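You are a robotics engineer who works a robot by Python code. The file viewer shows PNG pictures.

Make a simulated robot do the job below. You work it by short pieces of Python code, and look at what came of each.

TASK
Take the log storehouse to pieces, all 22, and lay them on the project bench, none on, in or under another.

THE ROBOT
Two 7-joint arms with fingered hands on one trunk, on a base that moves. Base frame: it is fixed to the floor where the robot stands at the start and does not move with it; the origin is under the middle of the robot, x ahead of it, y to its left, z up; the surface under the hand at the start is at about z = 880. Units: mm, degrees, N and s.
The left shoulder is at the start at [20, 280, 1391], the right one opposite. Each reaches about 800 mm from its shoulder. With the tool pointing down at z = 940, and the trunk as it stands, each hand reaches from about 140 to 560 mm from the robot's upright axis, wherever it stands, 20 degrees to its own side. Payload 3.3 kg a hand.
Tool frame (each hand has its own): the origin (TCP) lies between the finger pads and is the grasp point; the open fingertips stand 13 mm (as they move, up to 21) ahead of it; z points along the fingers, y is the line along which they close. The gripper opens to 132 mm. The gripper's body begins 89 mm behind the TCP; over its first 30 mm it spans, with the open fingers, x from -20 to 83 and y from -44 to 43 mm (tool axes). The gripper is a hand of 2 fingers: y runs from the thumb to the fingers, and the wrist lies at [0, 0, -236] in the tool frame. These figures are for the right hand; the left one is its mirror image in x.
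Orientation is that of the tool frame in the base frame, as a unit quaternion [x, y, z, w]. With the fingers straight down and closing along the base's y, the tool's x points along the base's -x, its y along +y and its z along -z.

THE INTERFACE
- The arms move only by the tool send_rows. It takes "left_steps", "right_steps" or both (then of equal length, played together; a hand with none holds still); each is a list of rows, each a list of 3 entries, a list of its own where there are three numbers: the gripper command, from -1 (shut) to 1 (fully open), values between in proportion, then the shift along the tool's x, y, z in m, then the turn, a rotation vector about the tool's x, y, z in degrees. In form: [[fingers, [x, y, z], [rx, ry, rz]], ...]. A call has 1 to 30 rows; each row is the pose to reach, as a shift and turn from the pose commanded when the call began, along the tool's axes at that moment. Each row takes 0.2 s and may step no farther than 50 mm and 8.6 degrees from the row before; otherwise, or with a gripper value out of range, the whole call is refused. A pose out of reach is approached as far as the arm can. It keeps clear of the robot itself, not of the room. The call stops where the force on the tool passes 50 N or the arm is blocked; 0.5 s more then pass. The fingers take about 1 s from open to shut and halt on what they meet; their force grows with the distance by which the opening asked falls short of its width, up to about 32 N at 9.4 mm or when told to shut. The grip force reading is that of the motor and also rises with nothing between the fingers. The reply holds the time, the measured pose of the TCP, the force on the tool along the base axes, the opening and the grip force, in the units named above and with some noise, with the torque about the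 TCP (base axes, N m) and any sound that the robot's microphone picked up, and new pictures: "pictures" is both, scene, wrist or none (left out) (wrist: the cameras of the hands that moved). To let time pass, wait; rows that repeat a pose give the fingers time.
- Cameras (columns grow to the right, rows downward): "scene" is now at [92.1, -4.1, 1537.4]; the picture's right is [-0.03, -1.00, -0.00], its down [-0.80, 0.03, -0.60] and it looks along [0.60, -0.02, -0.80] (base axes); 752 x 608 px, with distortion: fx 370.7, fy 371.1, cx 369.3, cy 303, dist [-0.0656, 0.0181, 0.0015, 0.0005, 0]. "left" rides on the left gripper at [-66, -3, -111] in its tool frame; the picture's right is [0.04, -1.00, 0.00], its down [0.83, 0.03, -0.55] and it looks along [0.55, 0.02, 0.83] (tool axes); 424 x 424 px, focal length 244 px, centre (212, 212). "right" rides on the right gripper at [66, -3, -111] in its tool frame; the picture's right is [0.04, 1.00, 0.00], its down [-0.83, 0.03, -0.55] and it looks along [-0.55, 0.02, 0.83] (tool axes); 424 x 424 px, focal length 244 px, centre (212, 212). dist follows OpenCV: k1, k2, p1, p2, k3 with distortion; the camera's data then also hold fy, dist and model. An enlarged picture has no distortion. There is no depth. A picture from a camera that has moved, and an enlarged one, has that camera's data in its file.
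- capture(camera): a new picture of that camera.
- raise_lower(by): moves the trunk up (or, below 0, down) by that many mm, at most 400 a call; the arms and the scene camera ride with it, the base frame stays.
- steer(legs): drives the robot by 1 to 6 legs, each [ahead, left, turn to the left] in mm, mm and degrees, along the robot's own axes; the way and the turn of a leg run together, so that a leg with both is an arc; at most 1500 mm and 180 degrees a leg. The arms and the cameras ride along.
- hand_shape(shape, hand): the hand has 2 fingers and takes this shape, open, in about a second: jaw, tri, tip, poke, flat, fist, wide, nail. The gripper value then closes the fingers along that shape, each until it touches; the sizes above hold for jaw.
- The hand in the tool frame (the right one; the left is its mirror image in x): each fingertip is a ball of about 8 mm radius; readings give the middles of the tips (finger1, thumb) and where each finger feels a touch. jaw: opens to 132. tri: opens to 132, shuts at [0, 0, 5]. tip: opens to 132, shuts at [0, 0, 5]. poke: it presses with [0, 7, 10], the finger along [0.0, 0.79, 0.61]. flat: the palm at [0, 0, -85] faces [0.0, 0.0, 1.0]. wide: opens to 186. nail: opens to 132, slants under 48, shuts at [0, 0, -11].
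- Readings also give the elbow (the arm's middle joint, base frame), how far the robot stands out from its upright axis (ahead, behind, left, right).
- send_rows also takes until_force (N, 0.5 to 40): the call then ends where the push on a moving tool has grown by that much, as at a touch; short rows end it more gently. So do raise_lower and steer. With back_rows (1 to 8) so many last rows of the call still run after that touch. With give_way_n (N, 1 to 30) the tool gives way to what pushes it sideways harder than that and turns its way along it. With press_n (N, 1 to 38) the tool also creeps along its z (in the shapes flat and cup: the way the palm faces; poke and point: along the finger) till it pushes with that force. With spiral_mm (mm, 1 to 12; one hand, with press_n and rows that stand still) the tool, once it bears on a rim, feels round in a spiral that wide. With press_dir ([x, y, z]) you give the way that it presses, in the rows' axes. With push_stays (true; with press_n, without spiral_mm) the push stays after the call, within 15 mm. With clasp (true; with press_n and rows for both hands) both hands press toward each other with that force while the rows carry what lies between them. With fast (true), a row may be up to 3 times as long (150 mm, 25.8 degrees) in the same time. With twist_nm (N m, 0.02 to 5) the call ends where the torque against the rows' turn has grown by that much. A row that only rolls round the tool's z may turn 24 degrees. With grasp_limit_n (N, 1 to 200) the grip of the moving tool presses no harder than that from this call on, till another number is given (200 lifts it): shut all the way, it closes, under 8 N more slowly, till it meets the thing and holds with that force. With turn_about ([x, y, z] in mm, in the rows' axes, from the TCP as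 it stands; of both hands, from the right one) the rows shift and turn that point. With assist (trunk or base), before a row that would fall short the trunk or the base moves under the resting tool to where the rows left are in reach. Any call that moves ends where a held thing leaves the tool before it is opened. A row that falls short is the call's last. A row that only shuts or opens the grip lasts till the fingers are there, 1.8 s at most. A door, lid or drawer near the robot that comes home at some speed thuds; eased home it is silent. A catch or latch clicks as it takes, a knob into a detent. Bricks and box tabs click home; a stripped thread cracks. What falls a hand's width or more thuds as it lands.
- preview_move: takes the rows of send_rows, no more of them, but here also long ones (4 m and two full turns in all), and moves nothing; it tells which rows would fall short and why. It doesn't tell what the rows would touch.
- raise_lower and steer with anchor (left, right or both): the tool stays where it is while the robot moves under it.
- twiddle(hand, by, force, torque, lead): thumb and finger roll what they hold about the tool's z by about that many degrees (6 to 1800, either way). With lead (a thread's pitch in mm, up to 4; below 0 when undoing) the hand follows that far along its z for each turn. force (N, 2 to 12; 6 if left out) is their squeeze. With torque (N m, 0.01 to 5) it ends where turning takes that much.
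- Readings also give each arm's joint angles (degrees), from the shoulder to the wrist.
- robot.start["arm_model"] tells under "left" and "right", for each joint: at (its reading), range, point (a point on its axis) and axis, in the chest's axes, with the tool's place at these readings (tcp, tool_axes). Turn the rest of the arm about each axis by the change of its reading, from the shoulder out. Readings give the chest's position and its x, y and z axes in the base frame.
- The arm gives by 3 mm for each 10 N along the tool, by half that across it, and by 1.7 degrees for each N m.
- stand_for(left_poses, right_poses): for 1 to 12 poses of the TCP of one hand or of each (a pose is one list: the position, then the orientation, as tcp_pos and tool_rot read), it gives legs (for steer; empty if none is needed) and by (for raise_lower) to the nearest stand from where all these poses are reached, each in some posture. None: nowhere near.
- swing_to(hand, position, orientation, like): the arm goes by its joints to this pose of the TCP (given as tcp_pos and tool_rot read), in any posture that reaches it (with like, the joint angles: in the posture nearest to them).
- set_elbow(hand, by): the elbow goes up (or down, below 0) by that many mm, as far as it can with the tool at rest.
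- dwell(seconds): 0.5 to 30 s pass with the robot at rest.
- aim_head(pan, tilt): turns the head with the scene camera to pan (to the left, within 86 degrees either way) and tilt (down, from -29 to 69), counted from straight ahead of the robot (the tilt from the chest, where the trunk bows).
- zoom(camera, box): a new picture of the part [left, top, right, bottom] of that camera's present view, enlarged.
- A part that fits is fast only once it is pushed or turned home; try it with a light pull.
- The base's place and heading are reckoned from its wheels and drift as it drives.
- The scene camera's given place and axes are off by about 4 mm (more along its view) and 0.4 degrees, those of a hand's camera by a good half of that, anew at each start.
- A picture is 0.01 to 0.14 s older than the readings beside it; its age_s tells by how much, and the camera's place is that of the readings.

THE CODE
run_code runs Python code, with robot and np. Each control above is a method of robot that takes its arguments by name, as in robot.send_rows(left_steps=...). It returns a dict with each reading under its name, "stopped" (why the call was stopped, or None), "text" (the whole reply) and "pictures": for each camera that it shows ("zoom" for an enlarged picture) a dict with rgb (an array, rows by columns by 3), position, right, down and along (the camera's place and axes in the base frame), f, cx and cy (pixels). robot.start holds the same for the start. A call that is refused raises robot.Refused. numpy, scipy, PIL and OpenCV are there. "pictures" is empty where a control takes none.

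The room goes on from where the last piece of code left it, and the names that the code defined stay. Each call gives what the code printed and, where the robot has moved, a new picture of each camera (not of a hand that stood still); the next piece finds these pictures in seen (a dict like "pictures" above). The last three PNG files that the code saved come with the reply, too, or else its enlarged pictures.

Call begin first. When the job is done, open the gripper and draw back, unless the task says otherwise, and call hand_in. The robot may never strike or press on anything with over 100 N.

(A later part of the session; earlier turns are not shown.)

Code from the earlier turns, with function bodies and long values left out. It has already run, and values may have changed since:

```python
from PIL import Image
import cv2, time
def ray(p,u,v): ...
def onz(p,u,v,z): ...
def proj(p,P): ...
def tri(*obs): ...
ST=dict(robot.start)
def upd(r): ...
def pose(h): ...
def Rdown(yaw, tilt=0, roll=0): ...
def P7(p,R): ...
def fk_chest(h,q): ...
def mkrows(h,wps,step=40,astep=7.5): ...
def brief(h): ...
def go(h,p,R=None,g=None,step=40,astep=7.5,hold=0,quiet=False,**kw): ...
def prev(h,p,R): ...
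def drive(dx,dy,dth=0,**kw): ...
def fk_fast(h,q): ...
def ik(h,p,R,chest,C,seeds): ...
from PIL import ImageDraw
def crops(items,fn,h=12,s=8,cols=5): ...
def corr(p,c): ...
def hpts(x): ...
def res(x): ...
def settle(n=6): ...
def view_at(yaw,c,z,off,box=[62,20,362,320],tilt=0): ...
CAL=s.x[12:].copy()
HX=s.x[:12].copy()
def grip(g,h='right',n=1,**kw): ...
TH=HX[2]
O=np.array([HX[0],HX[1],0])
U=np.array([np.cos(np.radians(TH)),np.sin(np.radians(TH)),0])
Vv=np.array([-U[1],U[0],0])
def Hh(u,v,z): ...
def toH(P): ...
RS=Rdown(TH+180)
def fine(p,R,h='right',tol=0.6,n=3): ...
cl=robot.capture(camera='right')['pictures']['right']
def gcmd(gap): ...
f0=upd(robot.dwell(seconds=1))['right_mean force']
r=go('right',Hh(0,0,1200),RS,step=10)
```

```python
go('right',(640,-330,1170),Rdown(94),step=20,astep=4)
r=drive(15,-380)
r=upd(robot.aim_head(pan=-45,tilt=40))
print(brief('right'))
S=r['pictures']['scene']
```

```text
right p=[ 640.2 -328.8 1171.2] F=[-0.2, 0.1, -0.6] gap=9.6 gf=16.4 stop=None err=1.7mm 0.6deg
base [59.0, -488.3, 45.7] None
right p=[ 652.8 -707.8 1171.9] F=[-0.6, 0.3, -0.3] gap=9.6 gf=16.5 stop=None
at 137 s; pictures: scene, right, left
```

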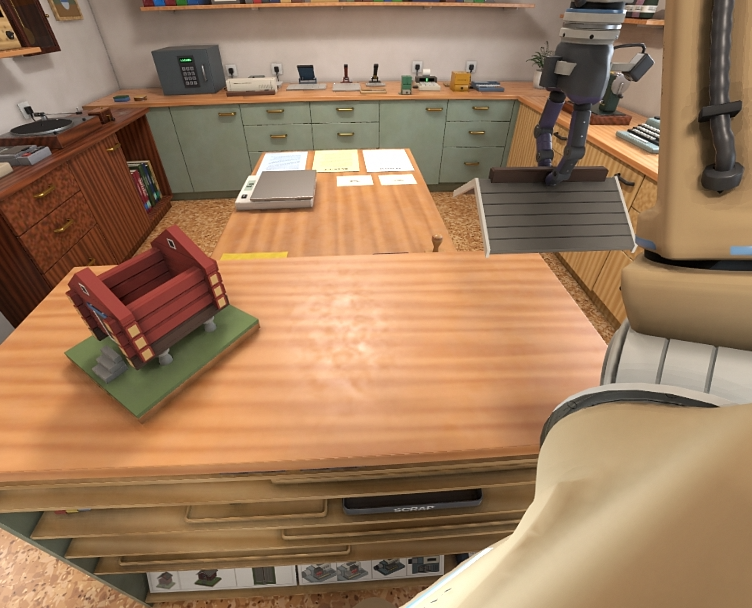

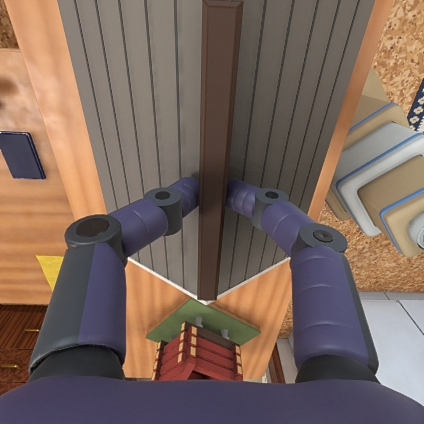

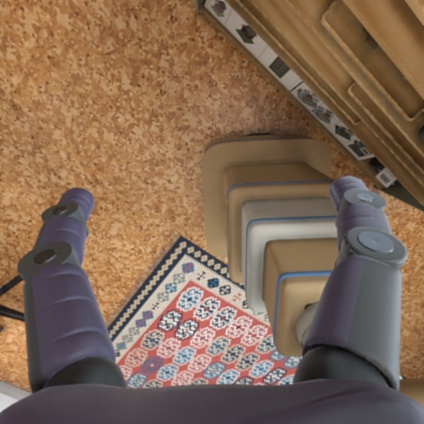

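```python
settle()
A2=robot.zoom(camera='scene',box=[55,215,275,425])['pictures']['zoom']
S=robot.capture(camera='scene')['pictures']['scene']
print([onz(S,u,v,881) for u,v in [(541,253),(400,254),(200,260),(606,342),(530,453),(300,463)]])
print(onz(S,139,415,897),Hh(HX[7],-111,897),onz(S,258,320,897),Hh(HX[8],-111,897))
print(prev('right',(800,-735,965),Rdown(94)))
```

```text
[array([ 918.89, -872.49,  881.  ]), array([ 905.23, -531.9 ,  881.  ]), array([874.5 , -63.91, 881.  ]), array([ 623.64, -891.22,  881.  ]), array([ 412.79, -685.59,  881.  ]), array([ 395.4 , -375.57,  881.  ])]
[ 450.81 -134.52  897.  ] [ 443.42 -134.79  897.  ] [ 654.44 -259.89  897.  ] [ 649.78 -263.01  897.  ]
every row is in reach
right fingertips at the last pose, as now bent (base frame): [[786.0, -736.0, 960.0], [811.0, -735.0, 961.0]]
at 139 s; pictures: scene, 190_zoom.png
```

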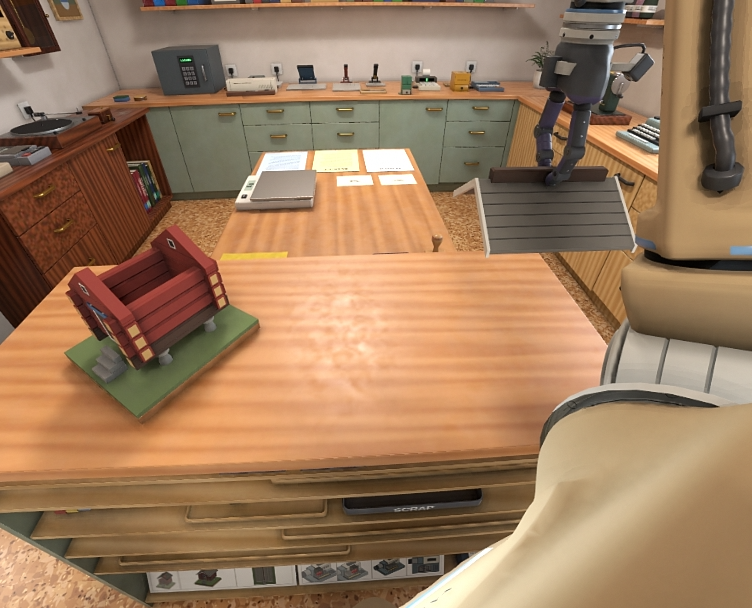

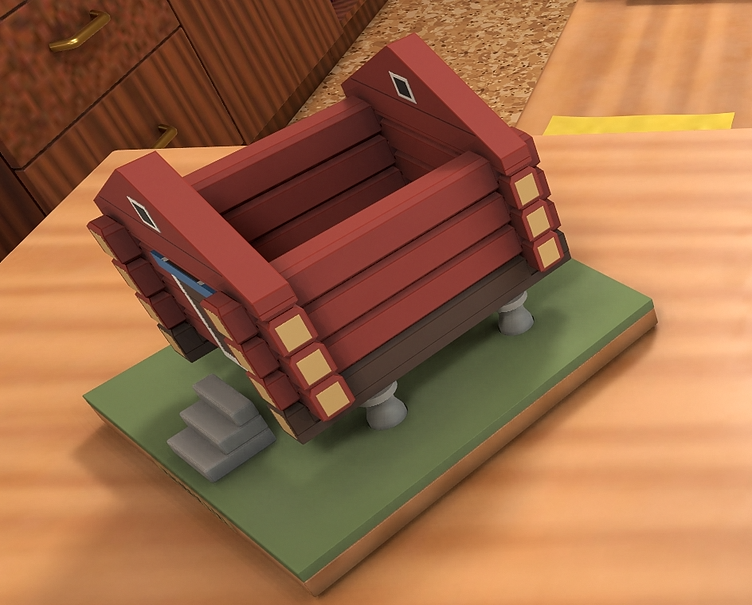

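```python
Rr=Rdown(94)
go('right',(798,-738,1030),Rr,step=20)
go('right',(798,-738,985),Rr,step=8); settle()
r=go('right',(798,-738,945),Rr,step=2,until_force=2.5)
r=upd(robot.dwell(seconds=1)); print(r['right_mean force'],brief('right'))
robot.zoom(camera='scene',box=[420,170,620,330]);
```

```text
right p=[ 797.5 -737.4 1029.8] F=[0.3, 0.2, -1.3] gap=9.6 gf=16.1 stop=None err=0.8mm 0.2deg
right p=[ 797.8 -739.1  984.7] F=[0.0, -0.6, -1.8] gap=9.6 gf=16.8 stop=None err=1.2mm 0.2deg
right p=[ 798.7 -737.7  954.9] F=[-0.9, 0.2, 0.5] gap=9.5 gf=16.1 stop=stopped in row 18 (right hand): the force on the tool changed by as much as was asked; the commanded pose now lies on the row's line, as far along as the tool got err=9.9mm 0.3deg
[-0.17, 0.5, 0.21] right p=[ 798.7 -737.7  954.9] F=[-0.3, 0.3, 0.7] gap=9.5 gf=16.5 stop=None
at 150 s; pictures: scene, right, 200_zoom.png
```

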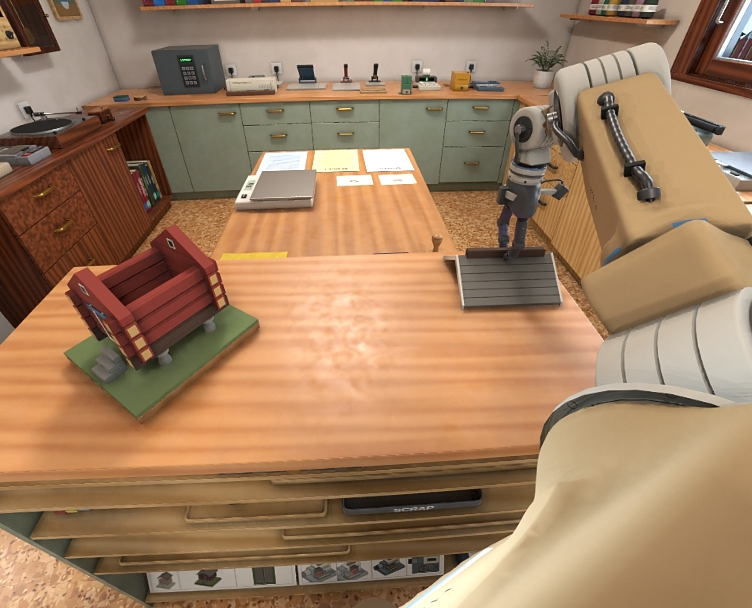

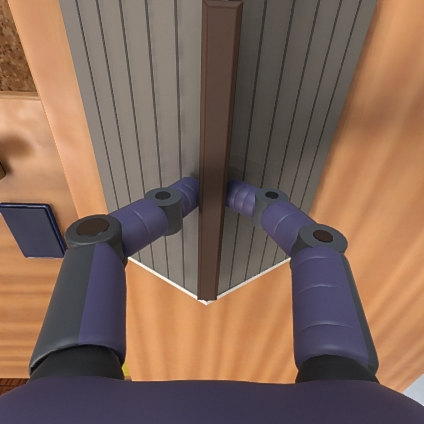

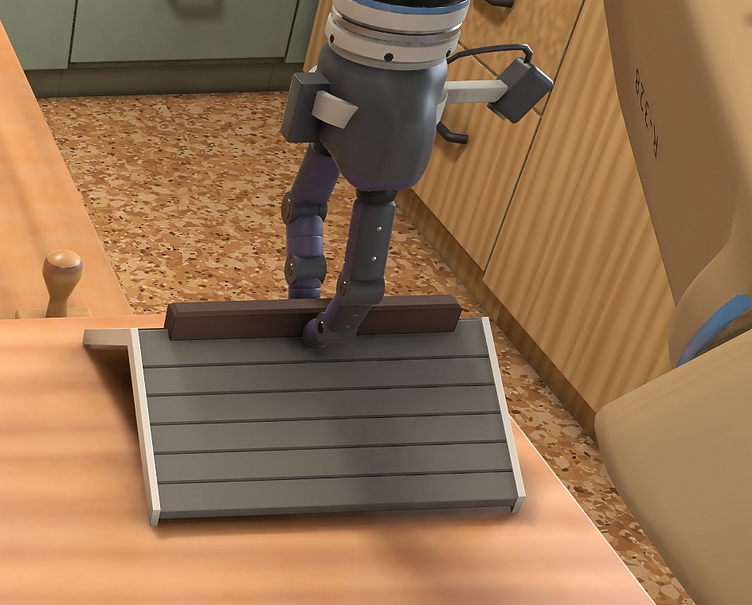

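```python
grip(gcmd(40))
go('right',pose('right')[0]+[0,0,50],Rr,step=8)
go('right',(700,-700,1170),Rr,step=30)
robot.zoom(camera='scene',box=[420,170,620,330]);
r=drive(-8,390)
r=upd(robot.aim_head(pan=-45,tilt=45))
robot.capture(camera='left');
```

```text
right p=[ 799.5 -737.6 1006.1] F=[0.7, 0.2, 0.6] gap=40.1 gf=0.1 stop=None err=1.5mm 0.5deg
right p=[ 699.3 -700.3 1167.3] F=[-0.7, -0.7, 0.4] gap=40.1 gf=0.1 stop=None err=2.8mm 0.3deg
base [48.0, -98.2, 46.8] None
at 158 s; pictures: scene, right, left, 205_zoom.png
```

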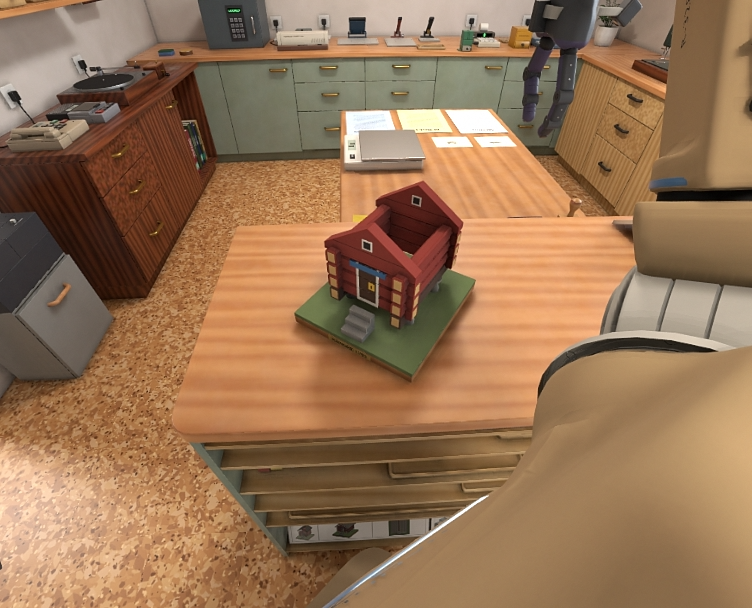

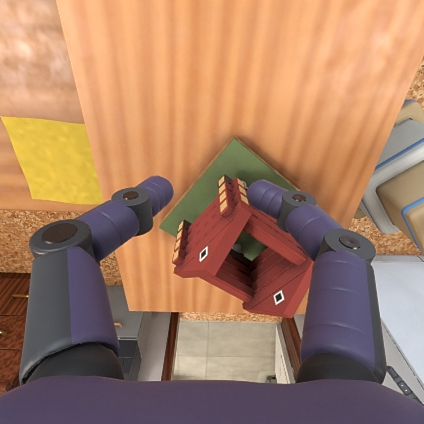

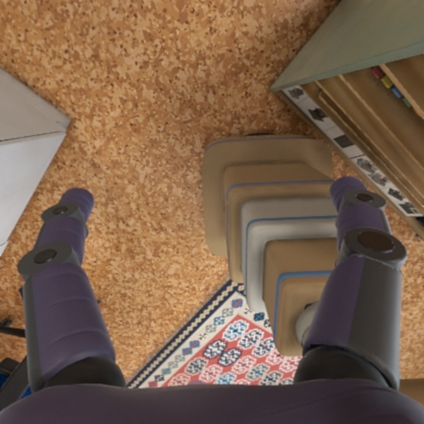

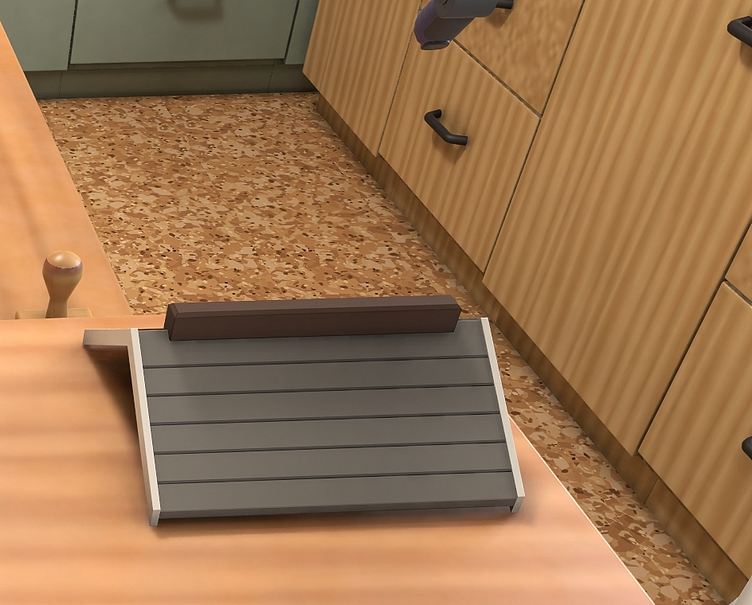

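```python
grip(1)
W=[]
for yaw in [TH+180,TH+90,-15]:
    W.append(view_at(yaw,(615,-111),1115,60,box=[62,10,362,310]))
def overlay(p,pts=(),segs=(),fn='o.png',s=2,cal=True):
    pc=corr(p,CAL) if cal else p
    im=Image.fromarray(p['rgb']); im=im.resize((im.width*s,im.height*s),Image.BICUBIC); d=ImageDraw.Draw(im)
    for P in pts:
        u,v=proj(pc,P)*s; d.ellipse([u-2,v-2,u+2,v+2],fill=(0,255,255))
    for A,B in segs:
        d.line([tuple(proj(pc,A)*s),tuple(proj(pc,B)*s)],fill=(0,255,255))
    im.save(fn)
H=hpts(HX)
for i,p in enumerate(W): overlay(p,[H[k] for k in H if k[0]=='g'],fn=f'o{i}.png')
```

```text
1 [ 666.9 -141.6 1114.6]
1 [ 581.2 -161.4 1113.8]
1 [ 557.8  -97.2 1116.9]
at 172 s; pictures: scene, right, o0.png, o1.png, o2.png
```

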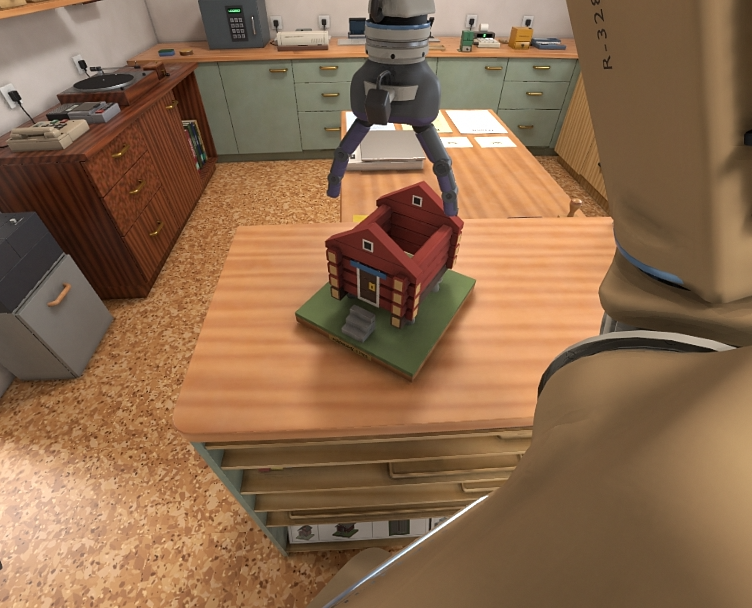

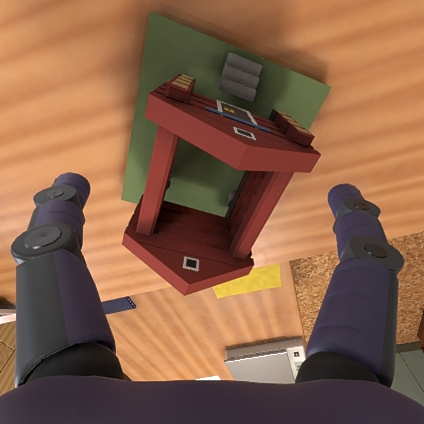

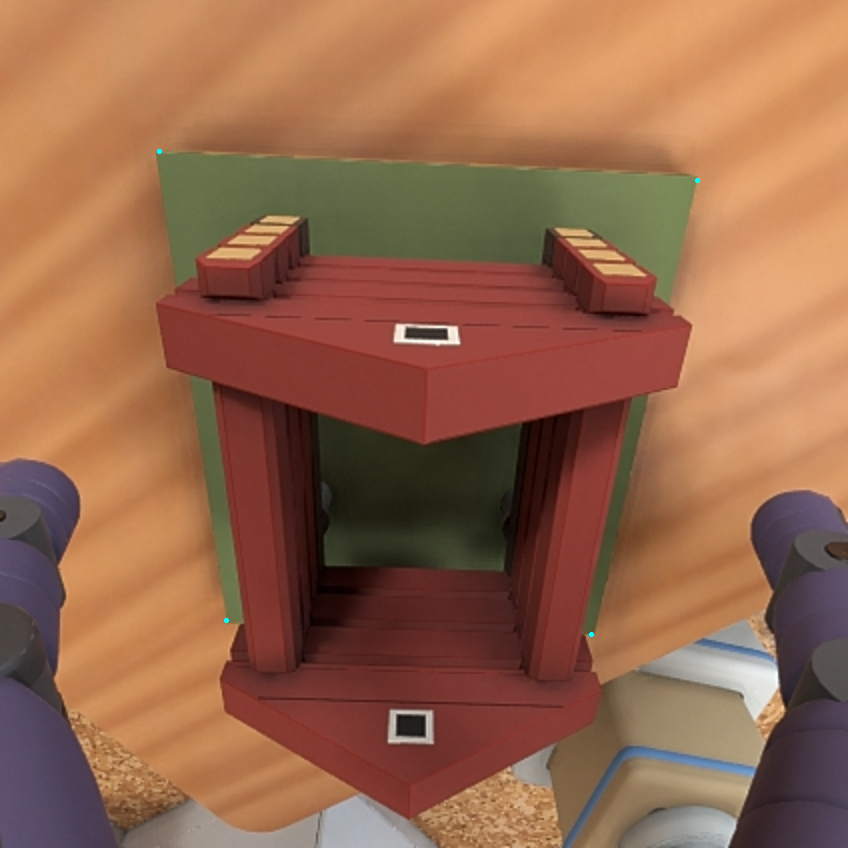

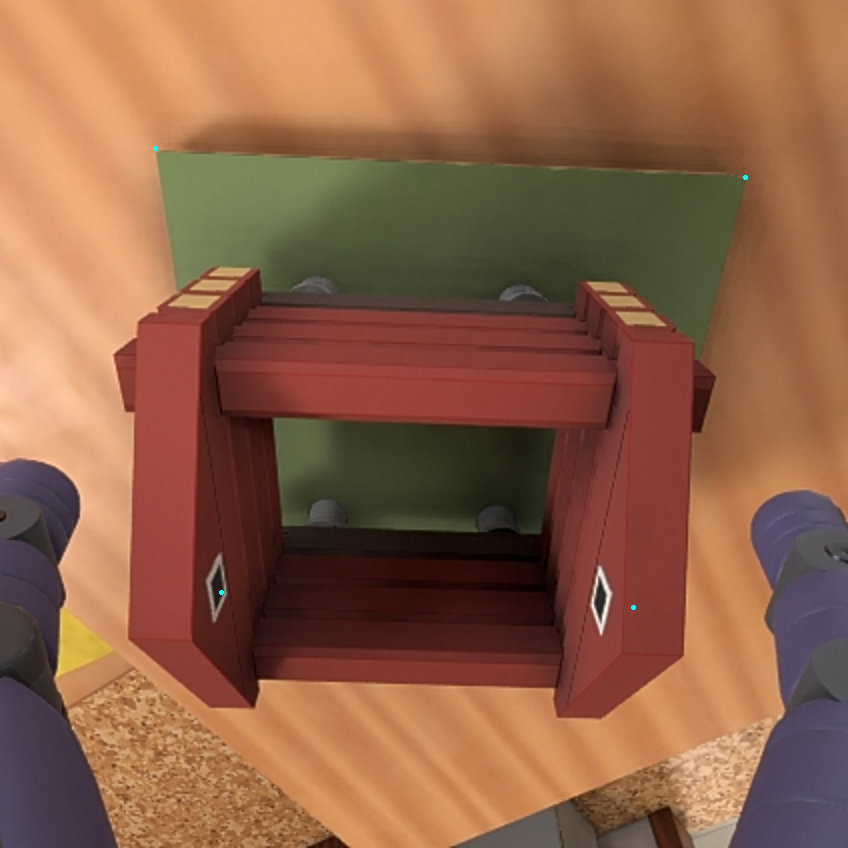

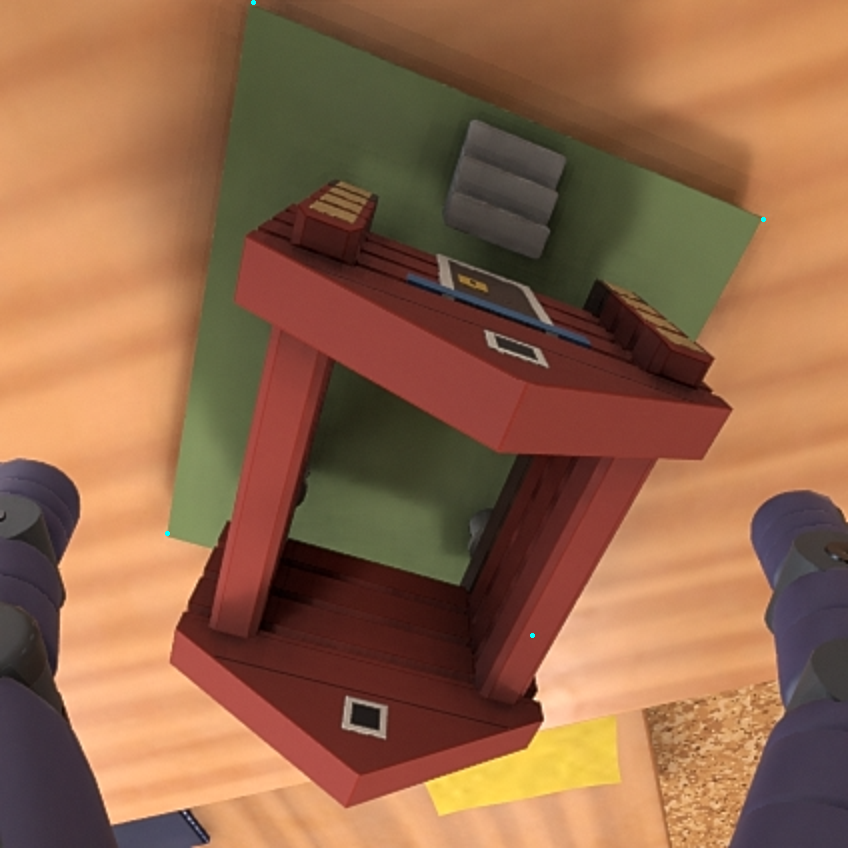

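```python
Wc=[corr(p,CAL) for p in W]
def T2(name,*o,s=2,VV=None):
    VV=VV or Wc
    P,e=tri(*[(VV[i],u/s,v/s) for i,u,v in o]); print(name,toH(P),e); return P
T2('B apex out',(0,427,369),(1,129,638),(2,348,806))
T2('B apex in',(0,425,443),(1,191,640),(2,359,775))
T2('B R out',(0,692,326),(1,139,322),(2,171,661))
T2('B R in',(0,677,385),(1,202,323),(2,177,630))
T2('B L out',(0,157,303),(1,210,706),(2,529,747))
T2('B L in',(0,167,367),(1,254,707),(2,542,718))
T2('F apex in',(0,410,786),(1,624,654),(2,502,451))
T2('F apex out',(0,411,818),(1,683,656),(2,527,383))
T2('F R in',(0,600,686),(1,634,341),(2,235,301))
T2('F R out',(0,594,720),(1,693,343),(2,248,235))
T2('F L in',(0,221,677),(1,555,716),(2,702,459))
T2('F L out',(0,225,711),(1,601,717),(2,732,409))
T2('gBR',(0,695,176),(1,156,152),(2,168,536))
T2('gFR',(1,745,177),(2,252,7))
```

```text
B apex out [  80.02    0.96 1069.8 ] [0.9, 0.4, 0.5]
B apex in [  62.22    0.31 1070.35] [0.7, 0.6, 0.2]
B R out [  80.31  -75.33 1020.82] [0.9, 0.8, 0.2]
B R in [  62.92  -75.44 1021.04] [0.9, 1.3, 0.8]
B L out [  79.59   77.45 1020.17] [0.8, 0.3, 0.5]
B L in [  61.58   76.47 1020.59] [0.4, 0.6, 0.6]
F apex in [ -62.96   -0.21 1070.74] [0.9, 0.4, 0.7]
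F apex out [ -80.15   -1.04 1070.99] [1.0, 0.6, 0.5]
F R in [ -61.8   -76.2  1019.95] [1.1, 1.3, 0.3]
F R out [ -79.61  -76.43 1020.68] [1.1, 0.7, 0.5]
F L in [ -62.49   75.79 1020.67] [0.5, 0.5, 0.3]
F L out [ -80.82   75.54 1021.15] [0.2, 0.4, 0.3]
gBR [ 110.48 -110.19  895.23] [0.5, 1.0, 0.6]
gFR [-131.91 -111.27  897.86] [0.3, 0.3]
at 172 s; pictures: none, as the robot has not moved
```

```python
TH=-31.4; O=Hh(0,0.15,0); U=np.array([np.cos(np.radians(TH)),np.sin(np.radians(TH)),0]); Vv=np.array([-U[1],U[0],0])
RS=Rdown(TH+180); RE=Rdown(TH+90); RP=Rdown(93.7)
C1=robot.zoom(camera='right',box=[190,85,290,185])['pictures']['zoom']
C2=robot.zoom(camera='scene',box=[338,240,402,304])['pictures']['zoom']
go('right',Hh(-80,-45,1115),RE); settle()
C3=robot.zoom(camera='right',box=[150,80,290,220])['pictures']['zoom']
```

```text
right p=[ 521.4 -105.9 1114.9] F=[0.5, 0.2, 0.7] gap=131.9 gf=0.1 stop=None err=2.8mm 0.4deg
at 175 s; pictures: scene, right, 224_zoom.png, 225_zoom.png, 229_zoom.png
```

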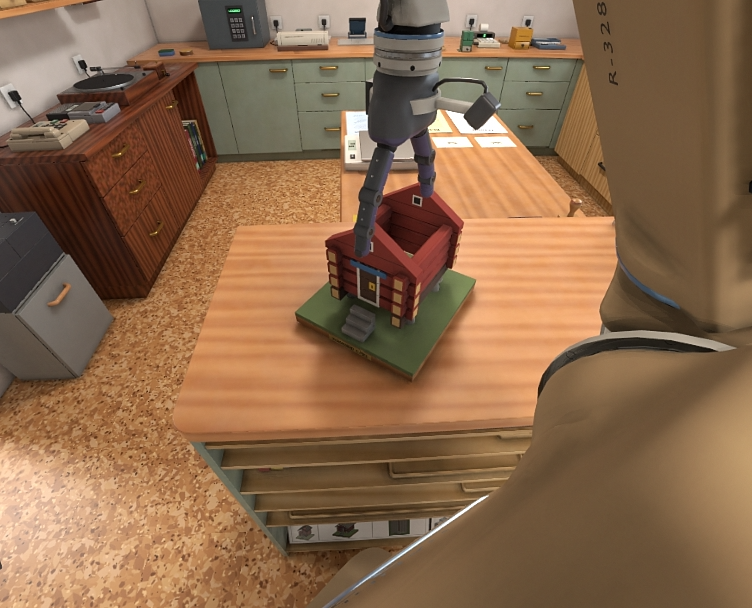

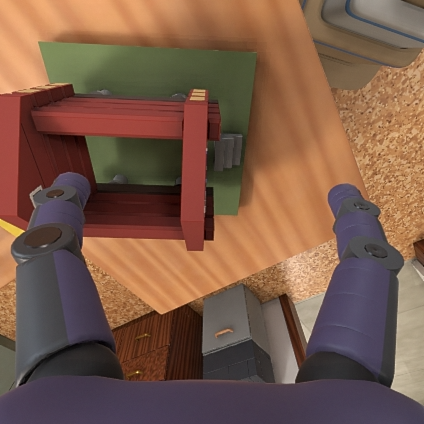

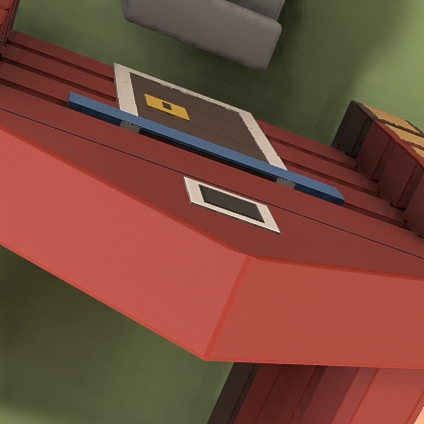

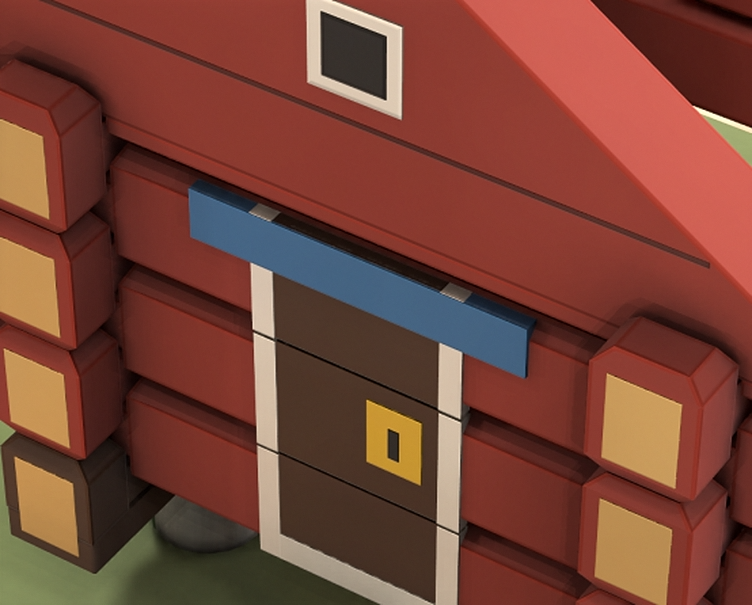

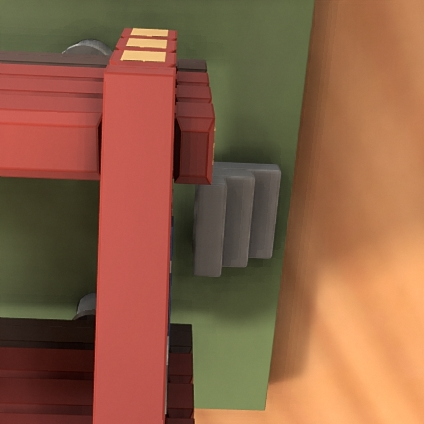

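```python
LOG=[]
def snap(name,box=None,cam='right'):
    p=(robot.zoom(camera=cam,box=box)['pictures']['zoom'] if box else robot.capture(camera=cam)['pictures'][cam])
    p['pose']=pose('right'); return p
def montage(ps,fn='m.png',cols=None,hgt=424):
    ims=[Image.fromarray(p['rgb'] if isinstance(p,dict) else p) for p in ps]
    ims=[i.resize((int(i.width*hgt/i.height),hgt),Image.LANCZOS) for i in ims]
    cols=cols or len(ims); rows=[ims[i:i+cols] for i in range(0,len(ims),cols)]
    M=Image.new('RGB',(max(sum(i.width for i in r) for r in rows),hgt*len(rows)))
    for j,r in enumerate(rows):
        x=0
        for i in r: M.paste(i,(x,j*hgt)); x+=i.width
    M.save(fn)
class Halt(Exception): pass
def approach(P,R,w,zsafe,op=20,pre=30):
    P=np.array(P,float)
    p0=pose('right')[0]
    if p0[2]<zsafe-5: go('right',[p0[0],p0[1],zsafe],quiet=True,step=20)
    if abs(ST['right_finger_gap']-(w+op))>3.5: grip(gcmd(w+op))
    go('right',[P[0],P[1],zsafe],R,quiet=True,step=30,astep=7)
    if zsafe>P[2]+pre+5: go('right',P+[0,0,pre],R,quiet=True,step=12)
    fine(P+[0,0,pre],R,tol=1.0,n=2)
    r=go('right',P,R,step=4,until_force=3,quiet=True)
    if r['stopped']: raise Halt('touch on the way down')
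    pe=fine(P,R,tol=0.7,n=3)
    print('at',toH(pe),'want',toH(P),'gap',ST['right_finger_gap'])
def close(w,lim=9):
    grip(-1,grasp_limit_n=lim); r=grip(-1)
    print('closed gap',r['right_finger_gap'],'gf',r['right_grip_force'],'tips',r['right_fingertips'],'F',r['right_mean force'] if 'right_mean force' in r else r['right_ft_force'])
    if not (w-6<r['right_finger_gap']<w+4): raise Halt('odd gap')
def lift(dz=16,fmax=4):
    p,R=pose('right')
    r=go('right',p+[0,0,dz],R,step=2,until_force=fmax,quiet=True)
    if r['stopped']: raise Halt('lift stopped')
    r=upd(robot.dwell(seconds=0.8)); print('lifted F',r['right_mean force'],'gap',r['right_finger_gap'])
approach(Hh(-71.2,0,1057),RE,18,1110)
a=snap('a')
close(18,10); lift(16)
b=snap('b'); c=snap('c',[300,170,490,360],'scene')
montage([a,b,c])
```

```text
at [ -70.25    0.47 1059.4 ] want [ -71.2    0.  1057. ] gap 39.1
closed gap 14.7 gf 10.1 tips [[-0.6, 14.6, 5.5], [-0.1, -14.3, 3.0]] F [0.07, -0.49, 0.01]
lifted F [-0.01, -0.26, -0.33] gap 14.7
at 198 s; pictures: scene, right, m.png
```

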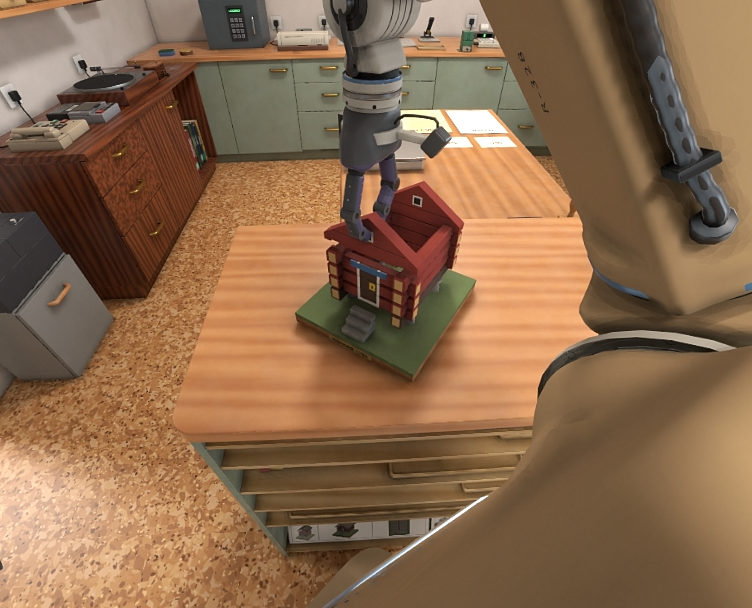

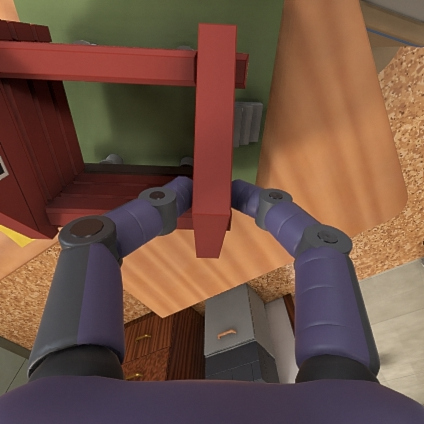

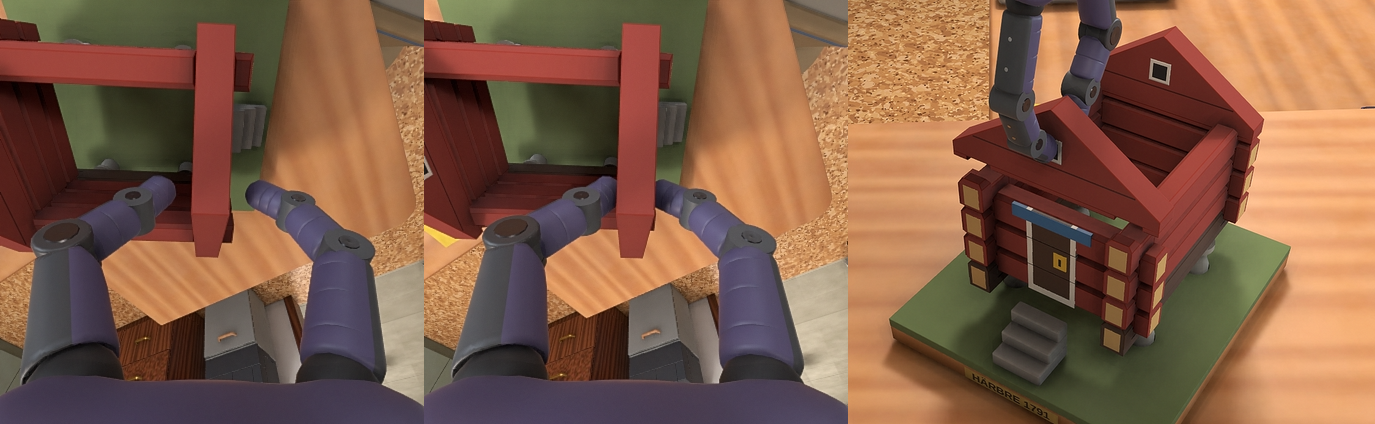

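```python
def fine(p,R,h='right',tol=0.8,n=3):
    p=np.array(p,float)
    for i in range(n):
        settle(); pe,Re=pose(h)
        if np.linalg.norm(pe-p)<tol and np.degrees((Re.inv()*R).magnitude())<0.6: break
        go(h,pe+0.6*(p-pe),R,quiet=True,hold=1)
    else: settle()
    return pose(h)[0]
def carry(x,y,R,zsafe,via=None):
    p,R0=pose('right')
    if p[2]<zsafe-3: go('right',[p[0],p[1],zsafe],R0,quiet=True,step=10)
    g0=ST['right_finger_gap']
    for q in (via or [])+[(x,y)]:
        r=go('right',[q[0],q[1],zsafe],R,quiet=True,step=25,astep=5)
        if r['stopped'] or abs(r['right_finger_gap']-g0)>3: raise Halt('carry')
def setdown(x,y,R,zc,w,op=12,up=None):
    r=go('right',[x,y,zc+35],R,quiet=True,step=15)
    if r['stopped']: raise Halt('down')
    fine([x,y,zc+35],R,tol=1.5,n=1)
    r=go('right',[x,y,zc+8],R,quiet=True,step=5,until_force=3)
    if r['stopped']: raise Halt('early touch')
    settle()
    r=go('right',[x,y,zc-8],R,step=1.5,until_force=2,quiet=True)
    if not r['stopped']: raise Halt('no touch')
    r=upd(robot.dwell(seconds=0.8)); print('down at',pose('right')[0],'expected z',zc,'F',r['right_mean force'])
    grip(gcmd(w+op))
    p=pose('right')[0]
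    go('right',p+[0,0,30],R,step=5,quiet=True)
    go('right',p+[0,0,up or 70],R,step=15,quiet=True)
print(prev('right',(480,108,930),RP))
carry(480,108,RP,1120)
setdown(480,108,RP,930,18)
robot.zoom(camera='scene',box=[170,170,490,450]);
```

```text
right hand would fall short: row 1 (row 1: the arm would meet the robot's body; short by 184.0 mm and 26.0 degrees; another posture of the arm reaches the last pose; with assist the robot looks for a place from which the rows are in reach)
right fingertips at the last pose, as now bent (base frame): [[464.0, 108.0, 925.0], [493.0, 110.0, 926.0]]
right p=[ 515.7   25.8 1120.2] F=[-0.5, 0.3, -0.9] gap=14.7 gf=10.0 stop=None err=89.6mm 16.0deg
right p=[ 514.1   26.2 1118. ] F=[-0.4, -0.4, -0.7] gap=14.7 gf=10.2 stop=None err=176.8mm 16.0deg
right p=[ 514.1   26.  1118. ] F=[0.0, -0.2, -0.5] gap=14.7 gf=10.0 stop=None err=106.1mm 16.0deg
right p=[ 514.1   25.9 1118. ] F=[-0.5, 0.2, -0.5] gap=15.1 gf=10.0 stop=None err=200.8mm 16.0deg
right p=[ 513.    27.9 1115. ] F=[-0.1, 0.1, -0.5] gap=15.4 gf=10.1 stop=None err=211.6mm 15.6deg
Traceback (most recent call last):
  File "code34", line 33, in <module>
    setdown(480,108,RP,930,18)
    ~~~~~~~^^^^^^^^^^^^^^^^^^^
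  File "code34", line 25, in setdown
    if not r['stopped']: raise Halt('no touch')
                         ^^^^^^^^^^^^^^^^^^^^^^
Halt: no touch
at 215 s; pictures: scene, right
```

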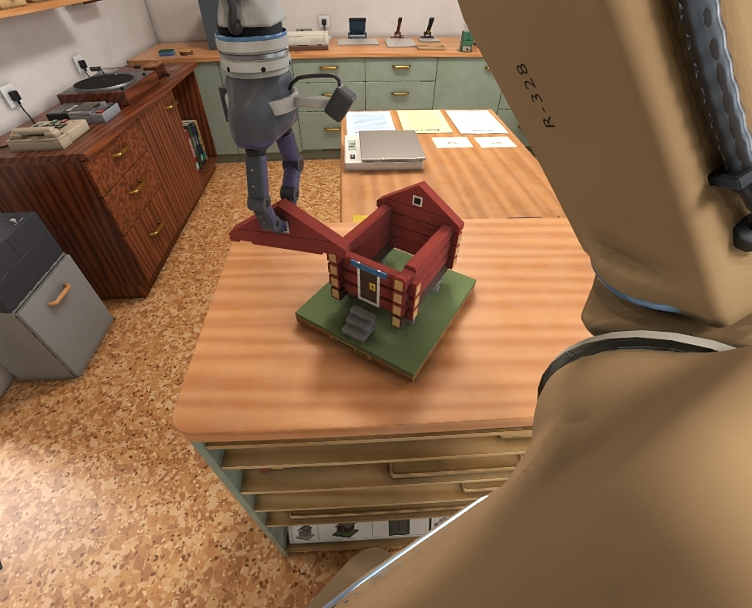

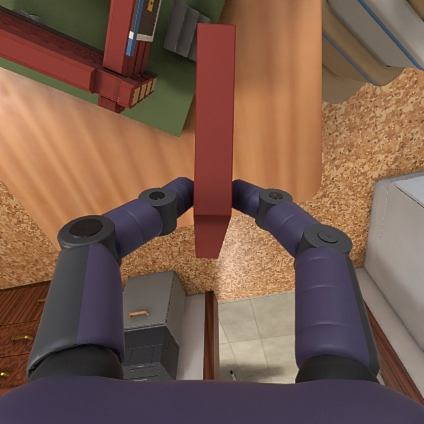

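```python
print(ST['text'])
_go=go
def go(h,p,R=None,g=None,check=True,**kw):
    if R is None: R=pose(h)[1]
    if check and np.linalg.norm(np.array(p)-pose(h)[0])>20:
        t=prev(h,p,R)
        if 'every row is in reach' not in t: raise Halt(t)
    r=_go(h,p,R,g,**kw)
    pe,Re=pose(h)
    if not r['stopped'] and (np.linalg.norm(pe-np.array(p))>9 or np.degrees((Re.inv()*R).magnitude())>3): raise Halt('fell short: '+r['text'][:400])
    if r['stopped'] and 'until_force' not in kw: raise Halt('stopped: '+str(r['stopped']))
    return r
go('right',(540,-60,1125),Rdown(70),step=15)
print(ST['right_joint angles'],ST['right_elbow'])
```

```text
t: 214.8
left_tcp_pos: [128.9, 277.0, 1000.2]
left_tool_rot: [-0.393, 0.915, 0.034, 0.083]
left_ft_force: [0.9, 0.4, 0.2]
left_wrist_torque: [-0.01, -0.01, -0.02]
left_finger_gap: 132.0
left_grip_force: 0.0
left_shape: jaw
left_fingertips: [[-0.3, 73.0, 5.2], [-0.1, -74.8, 5.3]]
left_joint angles: [119.7, 30.8, -93.2, 133.2, -83.7, 15.1, -77.4]
left_elbow: [-69.0, 369.1, 1315.1]
right_tcp_pos: [513.0, 27.9, 1115.0]
right_tool_rot: [-0.63, 0.777, 0.0, 0.001]
right_ft_force: [-0.1, 0.1, -0.5]
right_wrist_torque: [0.02, -0.02, -0.02]
right_finger_gap: 15.4
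right_grip_force: 10.1
right_shape: jaw
right_fingertips: [[0.2, 14.8, 5.9], [-0.1, -14.3, 3.0]]
right_touch: [[-0.6, 10.4, 5.2], [-0.3, -8.2, 3.9]]
right_joint angles: [151.6, -21.3, 144.8, 90.1, 66.8, 53.4, 96.0]
right_elbow: [316.5, -95.1, 1421.0]
right hand out of reach, approached as far as the arm can: row 2 (row 2: the arm would meet the robot's body; short by 3.0 mm and 0.0 degrees)
right joints allow a turn about the tool's z of: [10.0, 0.0]
trunk travel left (down, up): [-472.0, 289.0]
robot x, y, heading: [48.0, -98.5, 46.7]
stands out: [457.0, 311.0, 463.0, 347.0]
chest position: [57.0, -91.2, 1190.1]
chest axes: [[0.6862, 0.7268, -0.0303], [-0.7271, 0.6865, -0.0004], [0.0205, 0.0223, 0.9995]]
head pan, tilt: [-45.0, 45.0]
right p=[ 540.8  -61.8 1124.6] F=[0.0, 0.3, -0.2] gap=15.4 gf=10.5 stop=None err=2.0mm 0.3deg
[155.2, -19.2, 132.1, 102.4, 63.5, 53.7, 83.4] [314.0, -116.7, 1432.1]
at 217 s; pictures: scene, right
```

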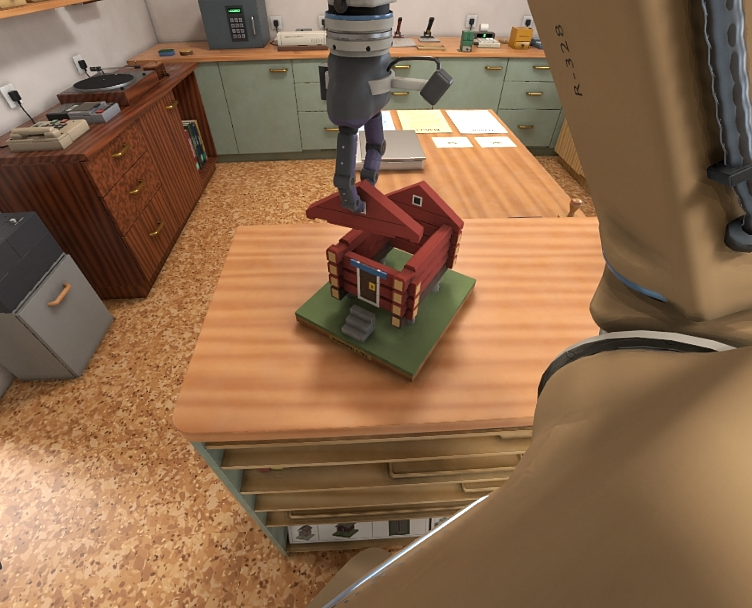

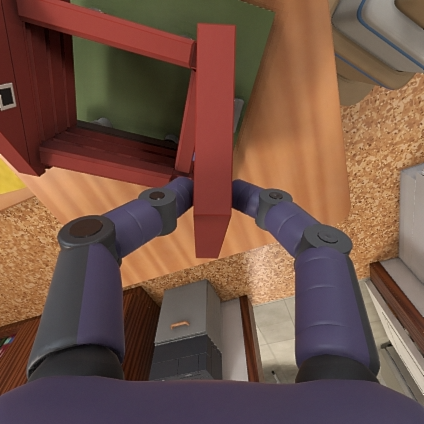

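```python
go('right',(600,-350,1125),RP,step=20,astep=4)
print(ST['right_joint angles'],ST['right_elbow'])
def slot(x,y0): return (x,y0+0.065*(x-600))
def pv(p,R):
    t=prev('right',p,R); return 'ok' if 'every row is in reach' in t else t.split('\n')[0][35:200]
for y0,xs in [(-385,[440,490,540,740,790]),(-575,[455,510,565,620,675]),(-748,[470,530,560])]:
    for x in xs: print(slot(x,y0),pv((*slot(x,y0),897),RP))
for p in [(720,-245),(775,-245),(775,-190),(440,-250),(480,108),(600,140)]: print(p,pv((*p,897),RP))
```

```text
right p=[ 601.4 -350.3 1126.2] F=[-0.5, 0.3, -1.3] gap=15.4 gf=10.1 stop=None err=1.9mm 0.1deg
[152.0, 6.5, 89.6, 103.2, 59.5, 54.9, 6.8] [412.3, -212.5, 1439.0]
(440, -395.4) (row 1: joint 4 at its end (1 is at the shoulder); short by 52.0 mm and 0.0 degrees; the last pose is in reach with the trunk moved by 50.0 mm; with assist the robot
(490, -392.15) ok
(540, -388.9) ok
(740, -375.9) ok
(790, -372.65) ok
(455, -584.425) ok
(510, -580.85) ok
(565, -577.275) ok
(620, -573.7) ok
(675, -570.125) ok
(470, -756.45) (row 1: joint 1, 5 at its end (1 is at the shoulder); short by 86.0 mm and 0.0 degrees; another posture of the arm reaches the last pose; with assist the robot looks
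(530, -752.55) (row 1: joint 1, 5 at its end (1 is at the shoulder); short by 95.0 mm and 0.0 degrees; another posture of the arm reaches the last pose; with assist the robot looks
(560, -750.6) (row 1: joint 1, 5 at its end (1 is at the shoulder); short by 94.0 mm and 1.0 degrees; another posture of the arm reaches the last pose; with assist the robot looks
(720, -245) ok
(775, -245) ok
(775, -190) ok
(440, -250) (row 1: joint 4 at its end (1 is at the shoulder); short by 112.0 mm and 0.0 degrees; the last pose is in reach with the trunk moved by 100.0 mm; with assist the rob
(480, 108) (row 1: the arm would meet the robot's body; short by 198.0 mm and 0.0 degrees; another posture of the arm reaches the last pose; with assist the robot looks for a p
(600, 140) (row 1: joint 3 at its end (1 is at the shoulder); short by 8.0 mm and 0.0 degrees; another posture of the arm reaches the last pose; with assist the robot looks for
at 221 s; pictures: scene, right
```

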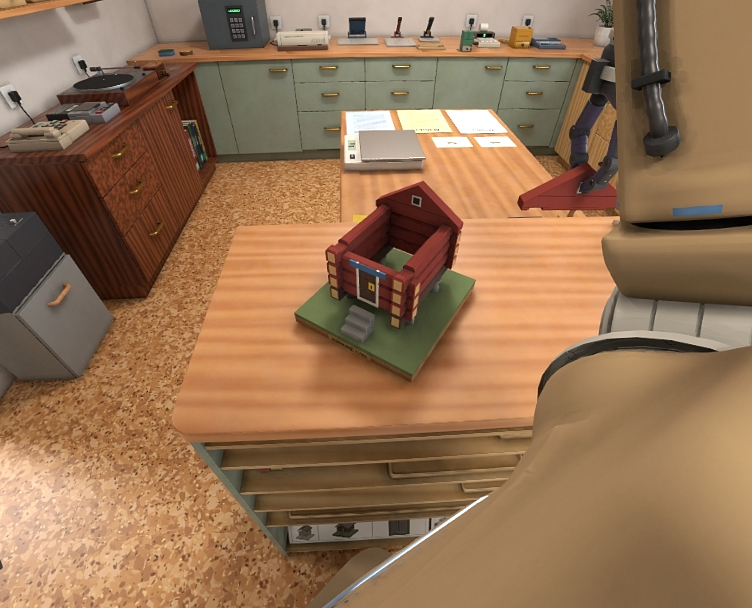

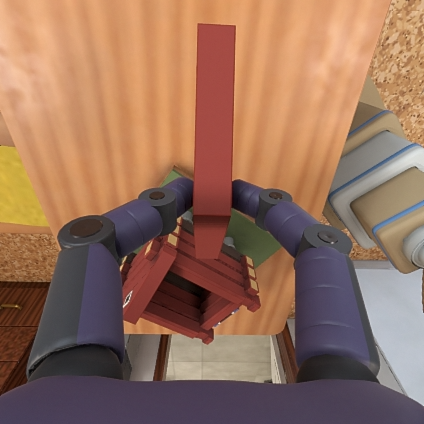

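```python
r=upd(robot.set_elbow(hand='right',by=-100)); print(r['stopped'],ST['right_joint angles'],ST['right_elbow'],brief('right'))
for p in [slot(470,-748),slot(530,-748),slot(560,-748),(480,108),(600,140),(410,100)]: print(p,pv((*p,925),RP))
```

```text
None [141.6, 9.2, 77.1, 99.4, 81.0, 48.4, 14.4] [448.1, -195.2, 1408.8] right p=[ 602.5 -348.8 1125.8] F=[-0.6, 0.4, -0.5] gap=15.4 gf=10.1 stop=None
(470, -756.45) (row 1: joint 1, 5 at its end (1 is at the shoulder); short by 95.0 mm and 0.0 degrees; another posture of the arm reaches the last pose; with assist the robot looks
(530, -752.55) (row 1: joint 1, 5 at its end (1 is at the shoulder); short by 100.0 mm and 0.0 degrees; another posture of the arm reaches the last pose; with assist the robot look
(560, -750.6) (row 1: joint 1, 5 at its end (1 is at the shoulder); short by 108.0 mm and 0.0 degrees; another posture of the arm reaches the last pose; with assist the robot look
(480, 108) (row 1: the arm would meet the robot's body; short by 199.0 mm and 0.0 degrees; another posture of the arm reaches the last pose; with assist the robot looks for a p
(600, 140) (row 1: joint 3 at its end (1 is at the shoulder); short by 9.0 mm and 0.0 degrees; another posture of the arm reaches the last pose; with assist the robot looks for
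(410, 100) (row 1: the arm would meet the robot's body; short by 229.0 mm and 0.0 degrees; another posture of the arm reaches the last pose; with assist the robot looks for a p
at 222 s; pictures: scene
```

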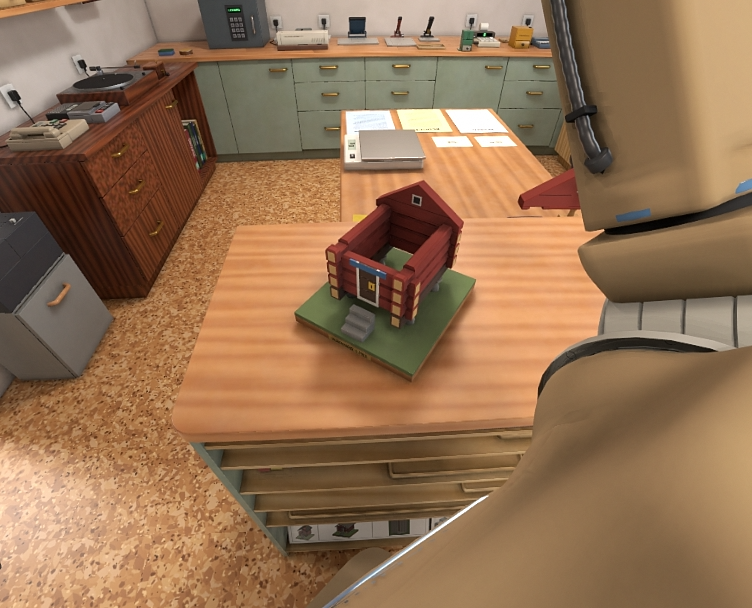

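```python
settle()
BOX=[275,230,495,400]
REF=robot.zoom(camera='scene',box=BOX)['pictures']['zoom']
REFF=(O.copy(),TH)
RK=[Hh(-132.5,111,896),Hh(-132.5,-111,896),Hh(110,-111,896)]
def topview(p,c,z,half=30,res=0.25):
    n=int(2*half/res); g=(np.arange(n)-n/2)*res; X,Y=np.meshgrid(c[0]+g,c[1]+g)
    Q=np.stack([X,Y,np.full_like(X,z)],-1)-p['position']; d=Q@np.array(p['along'])
    return cv2.remap(np.ascontiguousarray(p['rgb']),(p['cx']+p['f']*(Q@np.array(p['right']))/d-0.5).astype(np.float32),(p['cy']+p['f']*(Q@np.array(p['down']))/d-0.5).astype(np.float32),cv2.INTER_LINEAR)
def green(im): im=im.astype(np.float32); return (im[...,1]-im[...,0])/(im.sum(-1)+10)
def setframe(o,th):
    global O,TH,U,Vv,RS,RE
    O=o;TH=th;U=np.array([np.cos(np.radians(TH)),np.sin(np.radians(TH)),0]); Vv=np.array([-U[1],U[0],0]); RS=Rdown(TH+180); RE=Rdown(TH+90)
def register(apply=True):
    settle(); p=robot.zoom(camera='scene',box=BOX)['pictures']['zoom']; A=[];B=[];q=[]
    for c in RK:
        T=green(topview(REF,c,896,14)); I=green(topview(p,c,896,30))
        m=cv2.matchTemplate(I,T,cv2.TM_CCOEFF_NORMED); _,mx,_,loc=cv2.minMaxLoc(m)
        d=(np.array(loc)-(I.shape[0]-T.shape[0])/2)*0.25; q.append(round(mx,3))
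        if mx>0.9: A.append(c[:2]); B.append(c[:2]+d)
    A=np.array(A);B=np.array(B)
    if len(A)<2: raise Halt(f'register {q}')
    a=A-A.mean(0);b=B-B.mean(0); th=np.arctan2((a[:,0]*b[:,1]-a[:,1]*b[:,0]).sum(),(a*b).sum())
    M=np.array([[np.cos(th),-np.sin(th)],[np.sin(th),np.cos(th)]]); o=np.r_[M@(REFF[0][:2]-A.mean(0))+B.mean(0),0]
    print('reg shift',(o-REFF[0])[:2],'turn',round(np.degrees(th),2),q,'res',np.abs(a@M.T-b).max().round(2))
    if apply: setframe(o,REFF[1]+np.degrees(th))
register(False)
HOME=np.array(ST['robot x, y, heading'])
def base_to(x,y):
    b=ST['robot x, y, heading']; dth=HOME[2]-b[2]
    return drive(x-b[0],y-b[1],dth if abs(dth)>2.5 else 0)
base_to(55,-330)
x,y=slot(635,-752)
carry(x,y,RP,1050)
setdown(x,y,RP,930,18)
robot.zoom(camera='right',box=[0,0,424,424]);
```

```text
reg shift [-0.08  0.07] turn -0.01 [0.998, 0.997, 0.999] res 0.18
base [54.6, -330.7, 46.8] None
right p=[ 635.7 -748.1  924.2] F=[0.6, -0.1, 0.3] gap=16.0 gf=10.2 stop=stopped in row 10 (right hand): the force on the tool changed by as much as was asked; the commanded pose now lies on the row's line, as far along as the tool got err=2.8mm 0.0deg
down at [ 635.8 -748.1  924.2] expected z 930 F [0.14, -0.31, -0.32]
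at 245 s; pictures: scene, right, left, 322_zoom.png, 325_zoom.png, 347_zoom.png
```

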